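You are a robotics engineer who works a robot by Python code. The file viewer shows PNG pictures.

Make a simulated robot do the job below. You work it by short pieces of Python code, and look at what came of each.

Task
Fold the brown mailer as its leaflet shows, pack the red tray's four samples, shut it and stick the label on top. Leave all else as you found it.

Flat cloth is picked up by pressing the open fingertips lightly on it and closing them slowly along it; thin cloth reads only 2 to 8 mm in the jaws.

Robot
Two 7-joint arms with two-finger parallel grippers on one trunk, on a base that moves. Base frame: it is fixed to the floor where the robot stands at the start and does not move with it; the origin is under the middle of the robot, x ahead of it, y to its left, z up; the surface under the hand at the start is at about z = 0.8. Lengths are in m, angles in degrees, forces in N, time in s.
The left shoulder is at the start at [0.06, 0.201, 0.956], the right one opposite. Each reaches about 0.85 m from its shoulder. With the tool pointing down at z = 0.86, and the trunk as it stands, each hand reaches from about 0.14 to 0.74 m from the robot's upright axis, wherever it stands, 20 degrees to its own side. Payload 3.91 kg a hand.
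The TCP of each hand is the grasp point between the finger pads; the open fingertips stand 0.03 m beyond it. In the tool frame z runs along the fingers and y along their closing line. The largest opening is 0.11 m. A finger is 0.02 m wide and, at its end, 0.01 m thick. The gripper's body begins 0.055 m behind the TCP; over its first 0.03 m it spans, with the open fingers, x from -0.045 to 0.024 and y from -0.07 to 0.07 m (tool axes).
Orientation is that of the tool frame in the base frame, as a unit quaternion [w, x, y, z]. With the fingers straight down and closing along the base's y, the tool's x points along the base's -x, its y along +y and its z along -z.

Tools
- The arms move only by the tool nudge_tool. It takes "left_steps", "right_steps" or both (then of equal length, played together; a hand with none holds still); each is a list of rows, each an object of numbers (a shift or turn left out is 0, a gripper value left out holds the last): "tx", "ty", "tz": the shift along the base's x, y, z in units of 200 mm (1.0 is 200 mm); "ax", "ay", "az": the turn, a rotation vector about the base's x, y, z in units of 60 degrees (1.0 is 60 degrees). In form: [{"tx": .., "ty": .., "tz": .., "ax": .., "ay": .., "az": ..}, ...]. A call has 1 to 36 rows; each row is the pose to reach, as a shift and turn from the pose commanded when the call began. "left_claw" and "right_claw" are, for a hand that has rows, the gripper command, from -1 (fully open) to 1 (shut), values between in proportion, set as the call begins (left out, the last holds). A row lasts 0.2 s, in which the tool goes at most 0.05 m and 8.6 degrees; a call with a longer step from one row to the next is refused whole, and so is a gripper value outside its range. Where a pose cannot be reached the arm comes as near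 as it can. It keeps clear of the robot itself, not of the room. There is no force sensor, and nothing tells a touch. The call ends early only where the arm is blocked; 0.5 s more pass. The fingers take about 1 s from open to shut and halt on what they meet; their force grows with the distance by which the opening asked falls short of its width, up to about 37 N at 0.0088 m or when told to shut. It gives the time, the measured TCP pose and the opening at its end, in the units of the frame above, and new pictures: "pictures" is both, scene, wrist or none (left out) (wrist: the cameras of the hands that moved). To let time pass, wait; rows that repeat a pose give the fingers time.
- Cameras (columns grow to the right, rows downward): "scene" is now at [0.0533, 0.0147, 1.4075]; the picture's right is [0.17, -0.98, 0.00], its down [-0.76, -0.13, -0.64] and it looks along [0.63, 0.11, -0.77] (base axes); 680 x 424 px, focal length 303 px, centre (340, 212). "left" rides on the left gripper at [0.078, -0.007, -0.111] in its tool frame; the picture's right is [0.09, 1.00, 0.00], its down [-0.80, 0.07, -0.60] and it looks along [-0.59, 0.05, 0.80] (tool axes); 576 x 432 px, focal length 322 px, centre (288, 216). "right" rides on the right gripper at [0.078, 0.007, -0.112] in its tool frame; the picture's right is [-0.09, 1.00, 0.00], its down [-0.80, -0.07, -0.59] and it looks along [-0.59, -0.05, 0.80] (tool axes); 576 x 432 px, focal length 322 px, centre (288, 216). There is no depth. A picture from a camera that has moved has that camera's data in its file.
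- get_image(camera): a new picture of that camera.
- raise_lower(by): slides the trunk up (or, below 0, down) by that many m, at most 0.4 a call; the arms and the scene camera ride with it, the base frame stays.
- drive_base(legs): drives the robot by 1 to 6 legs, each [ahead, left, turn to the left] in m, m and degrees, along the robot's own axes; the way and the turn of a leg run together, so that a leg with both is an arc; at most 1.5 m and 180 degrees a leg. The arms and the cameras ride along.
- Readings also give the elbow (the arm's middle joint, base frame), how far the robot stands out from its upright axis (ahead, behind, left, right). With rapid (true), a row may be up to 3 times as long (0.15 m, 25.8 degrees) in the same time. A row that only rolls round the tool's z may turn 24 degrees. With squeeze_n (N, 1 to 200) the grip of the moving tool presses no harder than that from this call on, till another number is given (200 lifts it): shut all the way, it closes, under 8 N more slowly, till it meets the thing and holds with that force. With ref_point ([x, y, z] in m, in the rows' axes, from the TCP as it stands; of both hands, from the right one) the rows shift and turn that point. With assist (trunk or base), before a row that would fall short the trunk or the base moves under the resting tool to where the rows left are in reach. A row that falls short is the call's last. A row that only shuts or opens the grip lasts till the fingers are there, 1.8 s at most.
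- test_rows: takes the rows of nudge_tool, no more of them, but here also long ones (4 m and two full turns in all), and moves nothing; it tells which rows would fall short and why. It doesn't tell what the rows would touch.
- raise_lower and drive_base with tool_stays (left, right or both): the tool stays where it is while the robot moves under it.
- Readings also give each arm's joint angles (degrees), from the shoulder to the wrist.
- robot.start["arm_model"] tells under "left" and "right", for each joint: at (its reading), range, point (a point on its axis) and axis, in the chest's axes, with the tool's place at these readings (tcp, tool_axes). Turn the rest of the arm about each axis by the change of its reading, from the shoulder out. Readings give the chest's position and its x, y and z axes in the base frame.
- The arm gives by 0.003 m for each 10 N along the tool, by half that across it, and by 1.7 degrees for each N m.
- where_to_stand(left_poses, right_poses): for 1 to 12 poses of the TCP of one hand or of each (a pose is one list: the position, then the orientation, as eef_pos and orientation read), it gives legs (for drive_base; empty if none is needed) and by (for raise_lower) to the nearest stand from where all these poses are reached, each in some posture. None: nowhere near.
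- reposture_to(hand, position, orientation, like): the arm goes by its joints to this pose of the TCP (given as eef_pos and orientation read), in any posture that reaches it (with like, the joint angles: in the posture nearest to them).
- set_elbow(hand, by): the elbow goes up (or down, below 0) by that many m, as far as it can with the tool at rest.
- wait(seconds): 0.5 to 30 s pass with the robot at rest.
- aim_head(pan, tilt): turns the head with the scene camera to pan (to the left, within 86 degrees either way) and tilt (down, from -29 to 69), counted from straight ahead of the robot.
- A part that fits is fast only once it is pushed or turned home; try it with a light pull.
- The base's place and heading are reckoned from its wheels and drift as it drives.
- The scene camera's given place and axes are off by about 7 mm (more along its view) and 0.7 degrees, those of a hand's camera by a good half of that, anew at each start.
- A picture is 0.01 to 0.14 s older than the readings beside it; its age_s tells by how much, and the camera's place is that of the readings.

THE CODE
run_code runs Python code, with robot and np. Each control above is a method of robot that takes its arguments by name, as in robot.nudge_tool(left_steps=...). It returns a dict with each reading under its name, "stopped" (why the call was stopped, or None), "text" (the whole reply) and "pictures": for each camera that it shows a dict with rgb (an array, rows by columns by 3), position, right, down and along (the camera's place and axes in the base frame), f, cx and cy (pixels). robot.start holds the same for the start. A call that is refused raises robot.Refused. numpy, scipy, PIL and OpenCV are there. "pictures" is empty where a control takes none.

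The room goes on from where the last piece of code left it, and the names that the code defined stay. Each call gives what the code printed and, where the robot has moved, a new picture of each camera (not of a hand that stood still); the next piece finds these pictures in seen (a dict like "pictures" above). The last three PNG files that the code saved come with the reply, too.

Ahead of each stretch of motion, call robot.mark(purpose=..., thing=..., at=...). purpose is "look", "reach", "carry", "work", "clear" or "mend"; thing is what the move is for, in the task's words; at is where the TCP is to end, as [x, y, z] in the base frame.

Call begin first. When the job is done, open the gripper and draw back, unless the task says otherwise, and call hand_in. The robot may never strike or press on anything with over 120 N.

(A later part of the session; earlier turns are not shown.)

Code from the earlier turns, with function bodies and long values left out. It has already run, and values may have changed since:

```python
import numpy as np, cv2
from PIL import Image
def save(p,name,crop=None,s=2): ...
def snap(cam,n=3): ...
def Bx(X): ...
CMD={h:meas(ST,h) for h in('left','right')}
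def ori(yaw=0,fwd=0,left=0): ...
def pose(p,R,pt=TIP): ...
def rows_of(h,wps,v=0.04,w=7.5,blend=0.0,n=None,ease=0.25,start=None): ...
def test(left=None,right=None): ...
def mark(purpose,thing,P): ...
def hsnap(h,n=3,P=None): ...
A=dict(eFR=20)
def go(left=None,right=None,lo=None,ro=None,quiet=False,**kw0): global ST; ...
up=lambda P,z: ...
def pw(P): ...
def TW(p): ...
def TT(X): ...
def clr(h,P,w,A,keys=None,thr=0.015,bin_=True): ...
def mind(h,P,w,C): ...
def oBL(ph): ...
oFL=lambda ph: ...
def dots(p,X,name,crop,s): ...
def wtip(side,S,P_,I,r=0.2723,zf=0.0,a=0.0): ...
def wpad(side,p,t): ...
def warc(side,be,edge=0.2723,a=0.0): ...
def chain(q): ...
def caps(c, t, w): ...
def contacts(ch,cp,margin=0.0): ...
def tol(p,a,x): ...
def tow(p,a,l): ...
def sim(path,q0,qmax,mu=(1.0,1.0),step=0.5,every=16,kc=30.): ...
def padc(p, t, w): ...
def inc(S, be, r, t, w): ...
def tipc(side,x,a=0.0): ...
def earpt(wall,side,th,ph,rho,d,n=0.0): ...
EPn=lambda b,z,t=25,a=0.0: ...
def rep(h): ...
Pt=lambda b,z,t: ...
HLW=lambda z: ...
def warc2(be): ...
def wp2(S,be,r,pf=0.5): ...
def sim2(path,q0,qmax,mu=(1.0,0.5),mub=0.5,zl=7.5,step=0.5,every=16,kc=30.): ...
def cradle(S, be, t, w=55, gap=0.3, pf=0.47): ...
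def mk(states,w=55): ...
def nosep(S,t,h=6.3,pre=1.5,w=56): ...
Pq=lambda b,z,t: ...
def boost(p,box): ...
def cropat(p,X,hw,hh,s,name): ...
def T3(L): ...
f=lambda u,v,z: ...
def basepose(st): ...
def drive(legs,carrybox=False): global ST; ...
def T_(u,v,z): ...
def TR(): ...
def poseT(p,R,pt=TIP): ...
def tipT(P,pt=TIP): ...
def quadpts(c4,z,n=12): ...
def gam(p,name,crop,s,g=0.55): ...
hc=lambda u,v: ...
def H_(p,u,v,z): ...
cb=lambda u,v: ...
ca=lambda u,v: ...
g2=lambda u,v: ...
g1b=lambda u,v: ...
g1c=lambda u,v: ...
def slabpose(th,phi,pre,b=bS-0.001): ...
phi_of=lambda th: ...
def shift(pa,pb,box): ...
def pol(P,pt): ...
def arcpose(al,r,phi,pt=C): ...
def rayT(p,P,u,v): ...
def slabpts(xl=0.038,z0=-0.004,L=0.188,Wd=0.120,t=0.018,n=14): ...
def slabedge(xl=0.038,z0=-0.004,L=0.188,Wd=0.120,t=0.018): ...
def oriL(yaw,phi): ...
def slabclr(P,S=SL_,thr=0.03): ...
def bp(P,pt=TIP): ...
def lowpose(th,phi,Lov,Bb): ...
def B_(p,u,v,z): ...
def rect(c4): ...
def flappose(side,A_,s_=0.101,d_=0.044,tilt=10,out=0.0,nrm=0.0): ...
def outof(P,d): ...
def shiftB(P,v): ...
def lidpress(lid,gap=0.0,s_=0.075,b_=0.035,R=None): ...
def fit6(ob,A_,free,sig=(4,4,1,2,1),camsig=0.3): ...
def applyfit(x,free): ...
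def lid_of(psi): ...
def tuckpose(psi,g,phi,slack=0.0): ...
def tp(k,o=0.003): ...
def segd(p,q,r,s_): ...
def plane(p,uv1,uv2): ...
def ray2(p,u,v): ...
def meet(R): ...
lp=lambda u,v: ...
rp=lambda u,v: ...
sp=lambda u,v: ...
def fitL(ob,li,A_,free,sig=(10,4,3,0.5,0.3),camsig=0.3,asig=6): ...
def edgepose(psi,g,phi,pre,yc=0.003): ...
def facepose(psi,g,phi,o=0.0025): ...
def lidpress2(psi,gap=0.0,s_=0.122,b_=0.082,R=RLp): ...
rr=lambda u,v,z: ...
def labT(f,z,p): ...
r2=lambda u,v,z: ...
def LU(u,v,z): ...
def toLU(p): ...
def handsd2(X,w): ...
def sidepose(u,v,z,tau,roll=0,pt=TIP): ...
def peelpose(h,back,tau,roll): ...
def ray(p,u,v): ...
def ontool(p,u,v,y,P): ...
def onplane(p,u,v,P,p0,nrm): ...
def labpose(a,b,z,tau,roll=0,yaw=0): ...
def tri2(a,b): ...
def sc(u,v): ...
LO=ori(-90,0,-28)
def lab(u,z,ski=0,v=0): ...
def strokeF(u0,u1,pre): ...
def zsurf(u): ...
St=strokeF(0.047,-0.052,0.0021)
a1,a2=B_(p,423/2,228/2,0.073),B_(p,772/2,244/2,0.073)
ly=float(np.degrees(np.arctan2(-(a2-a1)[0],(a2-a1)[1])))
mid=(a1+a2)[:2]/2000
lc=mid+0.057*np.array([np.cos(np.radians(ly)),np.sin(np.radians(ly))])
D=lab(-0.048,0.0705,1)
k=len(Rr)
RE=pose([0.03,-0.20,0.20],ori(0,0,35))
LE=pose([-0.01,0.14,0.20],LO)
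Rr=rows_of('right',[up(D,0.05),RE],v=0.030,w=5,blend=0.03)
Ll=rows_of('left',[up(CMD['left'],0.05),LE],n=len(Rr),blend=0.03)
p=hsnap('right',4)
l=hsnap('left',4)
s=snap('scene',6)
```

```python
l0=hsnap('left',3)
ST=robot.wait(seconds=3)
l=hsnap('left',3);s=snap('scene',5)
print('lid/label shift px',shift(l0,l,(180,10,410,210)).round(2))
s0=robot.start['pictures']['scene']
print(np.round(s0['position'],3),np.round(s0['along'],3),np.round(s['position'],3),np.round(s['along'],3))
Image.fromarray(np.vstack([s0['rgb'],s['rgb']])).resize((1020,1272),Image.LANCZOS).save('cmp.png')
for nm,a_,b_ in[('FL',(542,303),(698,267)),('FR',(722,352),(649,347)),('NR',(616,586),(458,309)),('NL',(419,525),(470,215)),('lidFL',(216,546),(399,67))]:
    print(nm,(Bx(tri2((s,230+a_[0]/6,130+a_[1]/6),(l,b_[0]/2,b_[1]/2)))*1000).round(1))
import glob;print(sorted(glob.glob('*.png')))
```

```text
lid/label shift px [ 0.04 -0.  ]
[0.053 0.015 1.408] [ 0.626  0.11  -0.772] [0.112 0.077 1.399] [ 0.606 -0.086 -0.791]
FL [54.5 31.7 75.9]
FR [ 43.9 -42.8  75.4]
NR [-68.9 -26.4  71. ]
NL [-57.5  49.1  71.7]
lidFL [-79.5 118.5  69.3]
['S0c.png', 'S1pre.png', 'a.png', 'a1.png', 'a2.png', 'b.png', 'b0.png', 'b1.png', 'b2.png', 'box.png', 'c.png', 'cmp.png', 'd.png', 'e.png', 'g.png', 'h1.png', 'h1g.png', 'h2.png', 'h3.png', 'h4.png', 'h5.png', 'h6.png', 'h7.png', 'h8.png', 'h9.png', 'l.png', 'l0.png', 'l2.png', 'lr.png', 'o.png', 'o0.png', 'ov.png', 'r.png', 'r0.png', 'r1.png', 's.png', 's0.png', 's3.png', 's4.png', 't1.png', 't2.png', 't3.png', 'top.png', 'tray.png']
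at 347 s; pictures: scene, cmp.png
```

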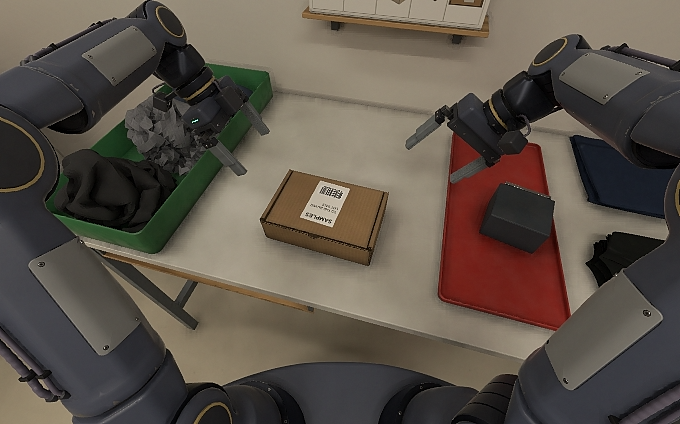

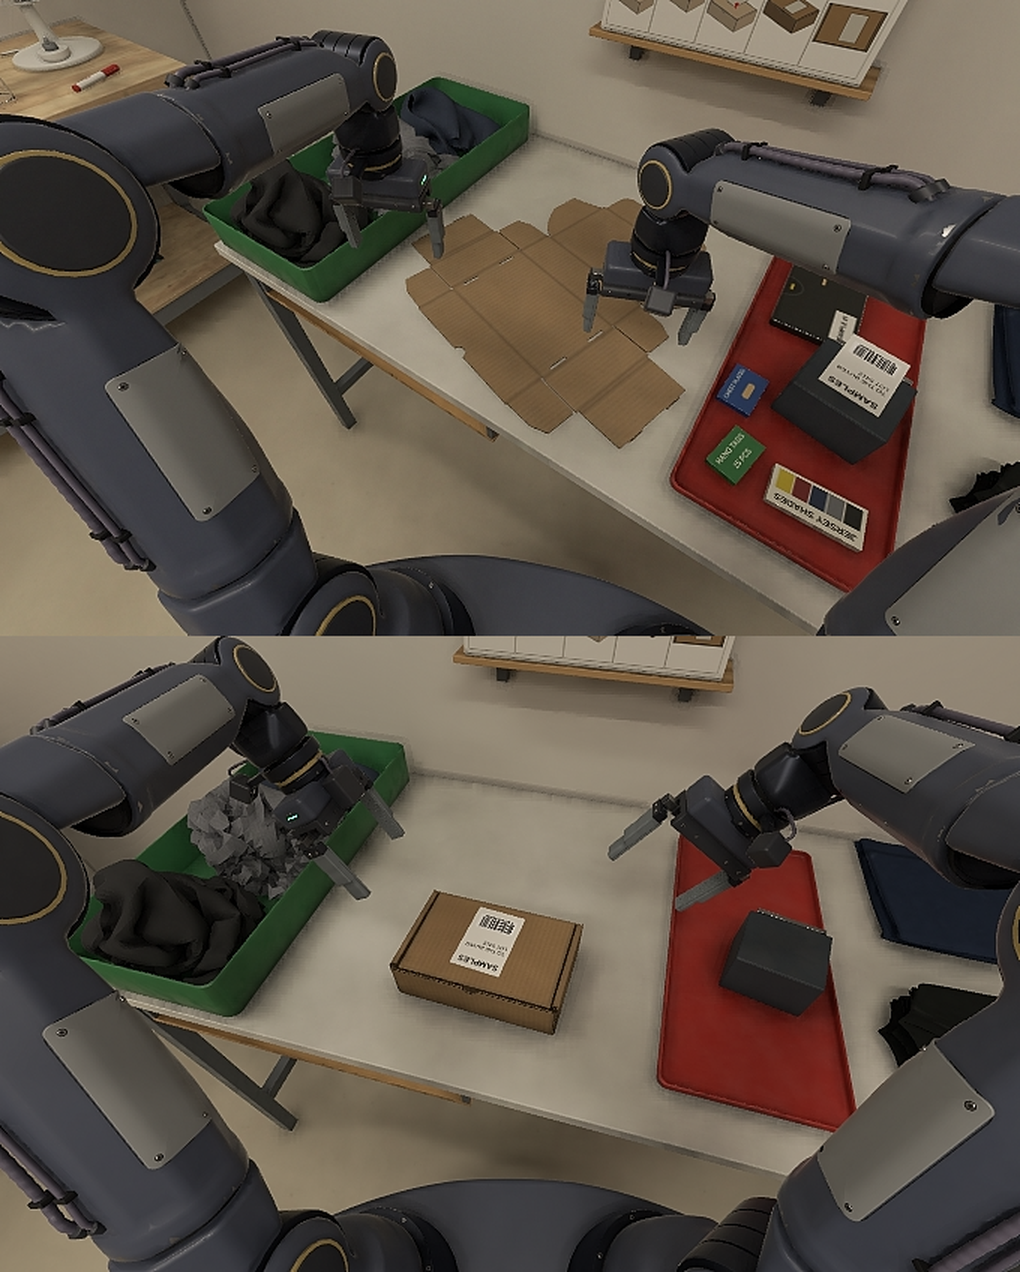

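Request:
hand_in()

```text
Handed in.
```

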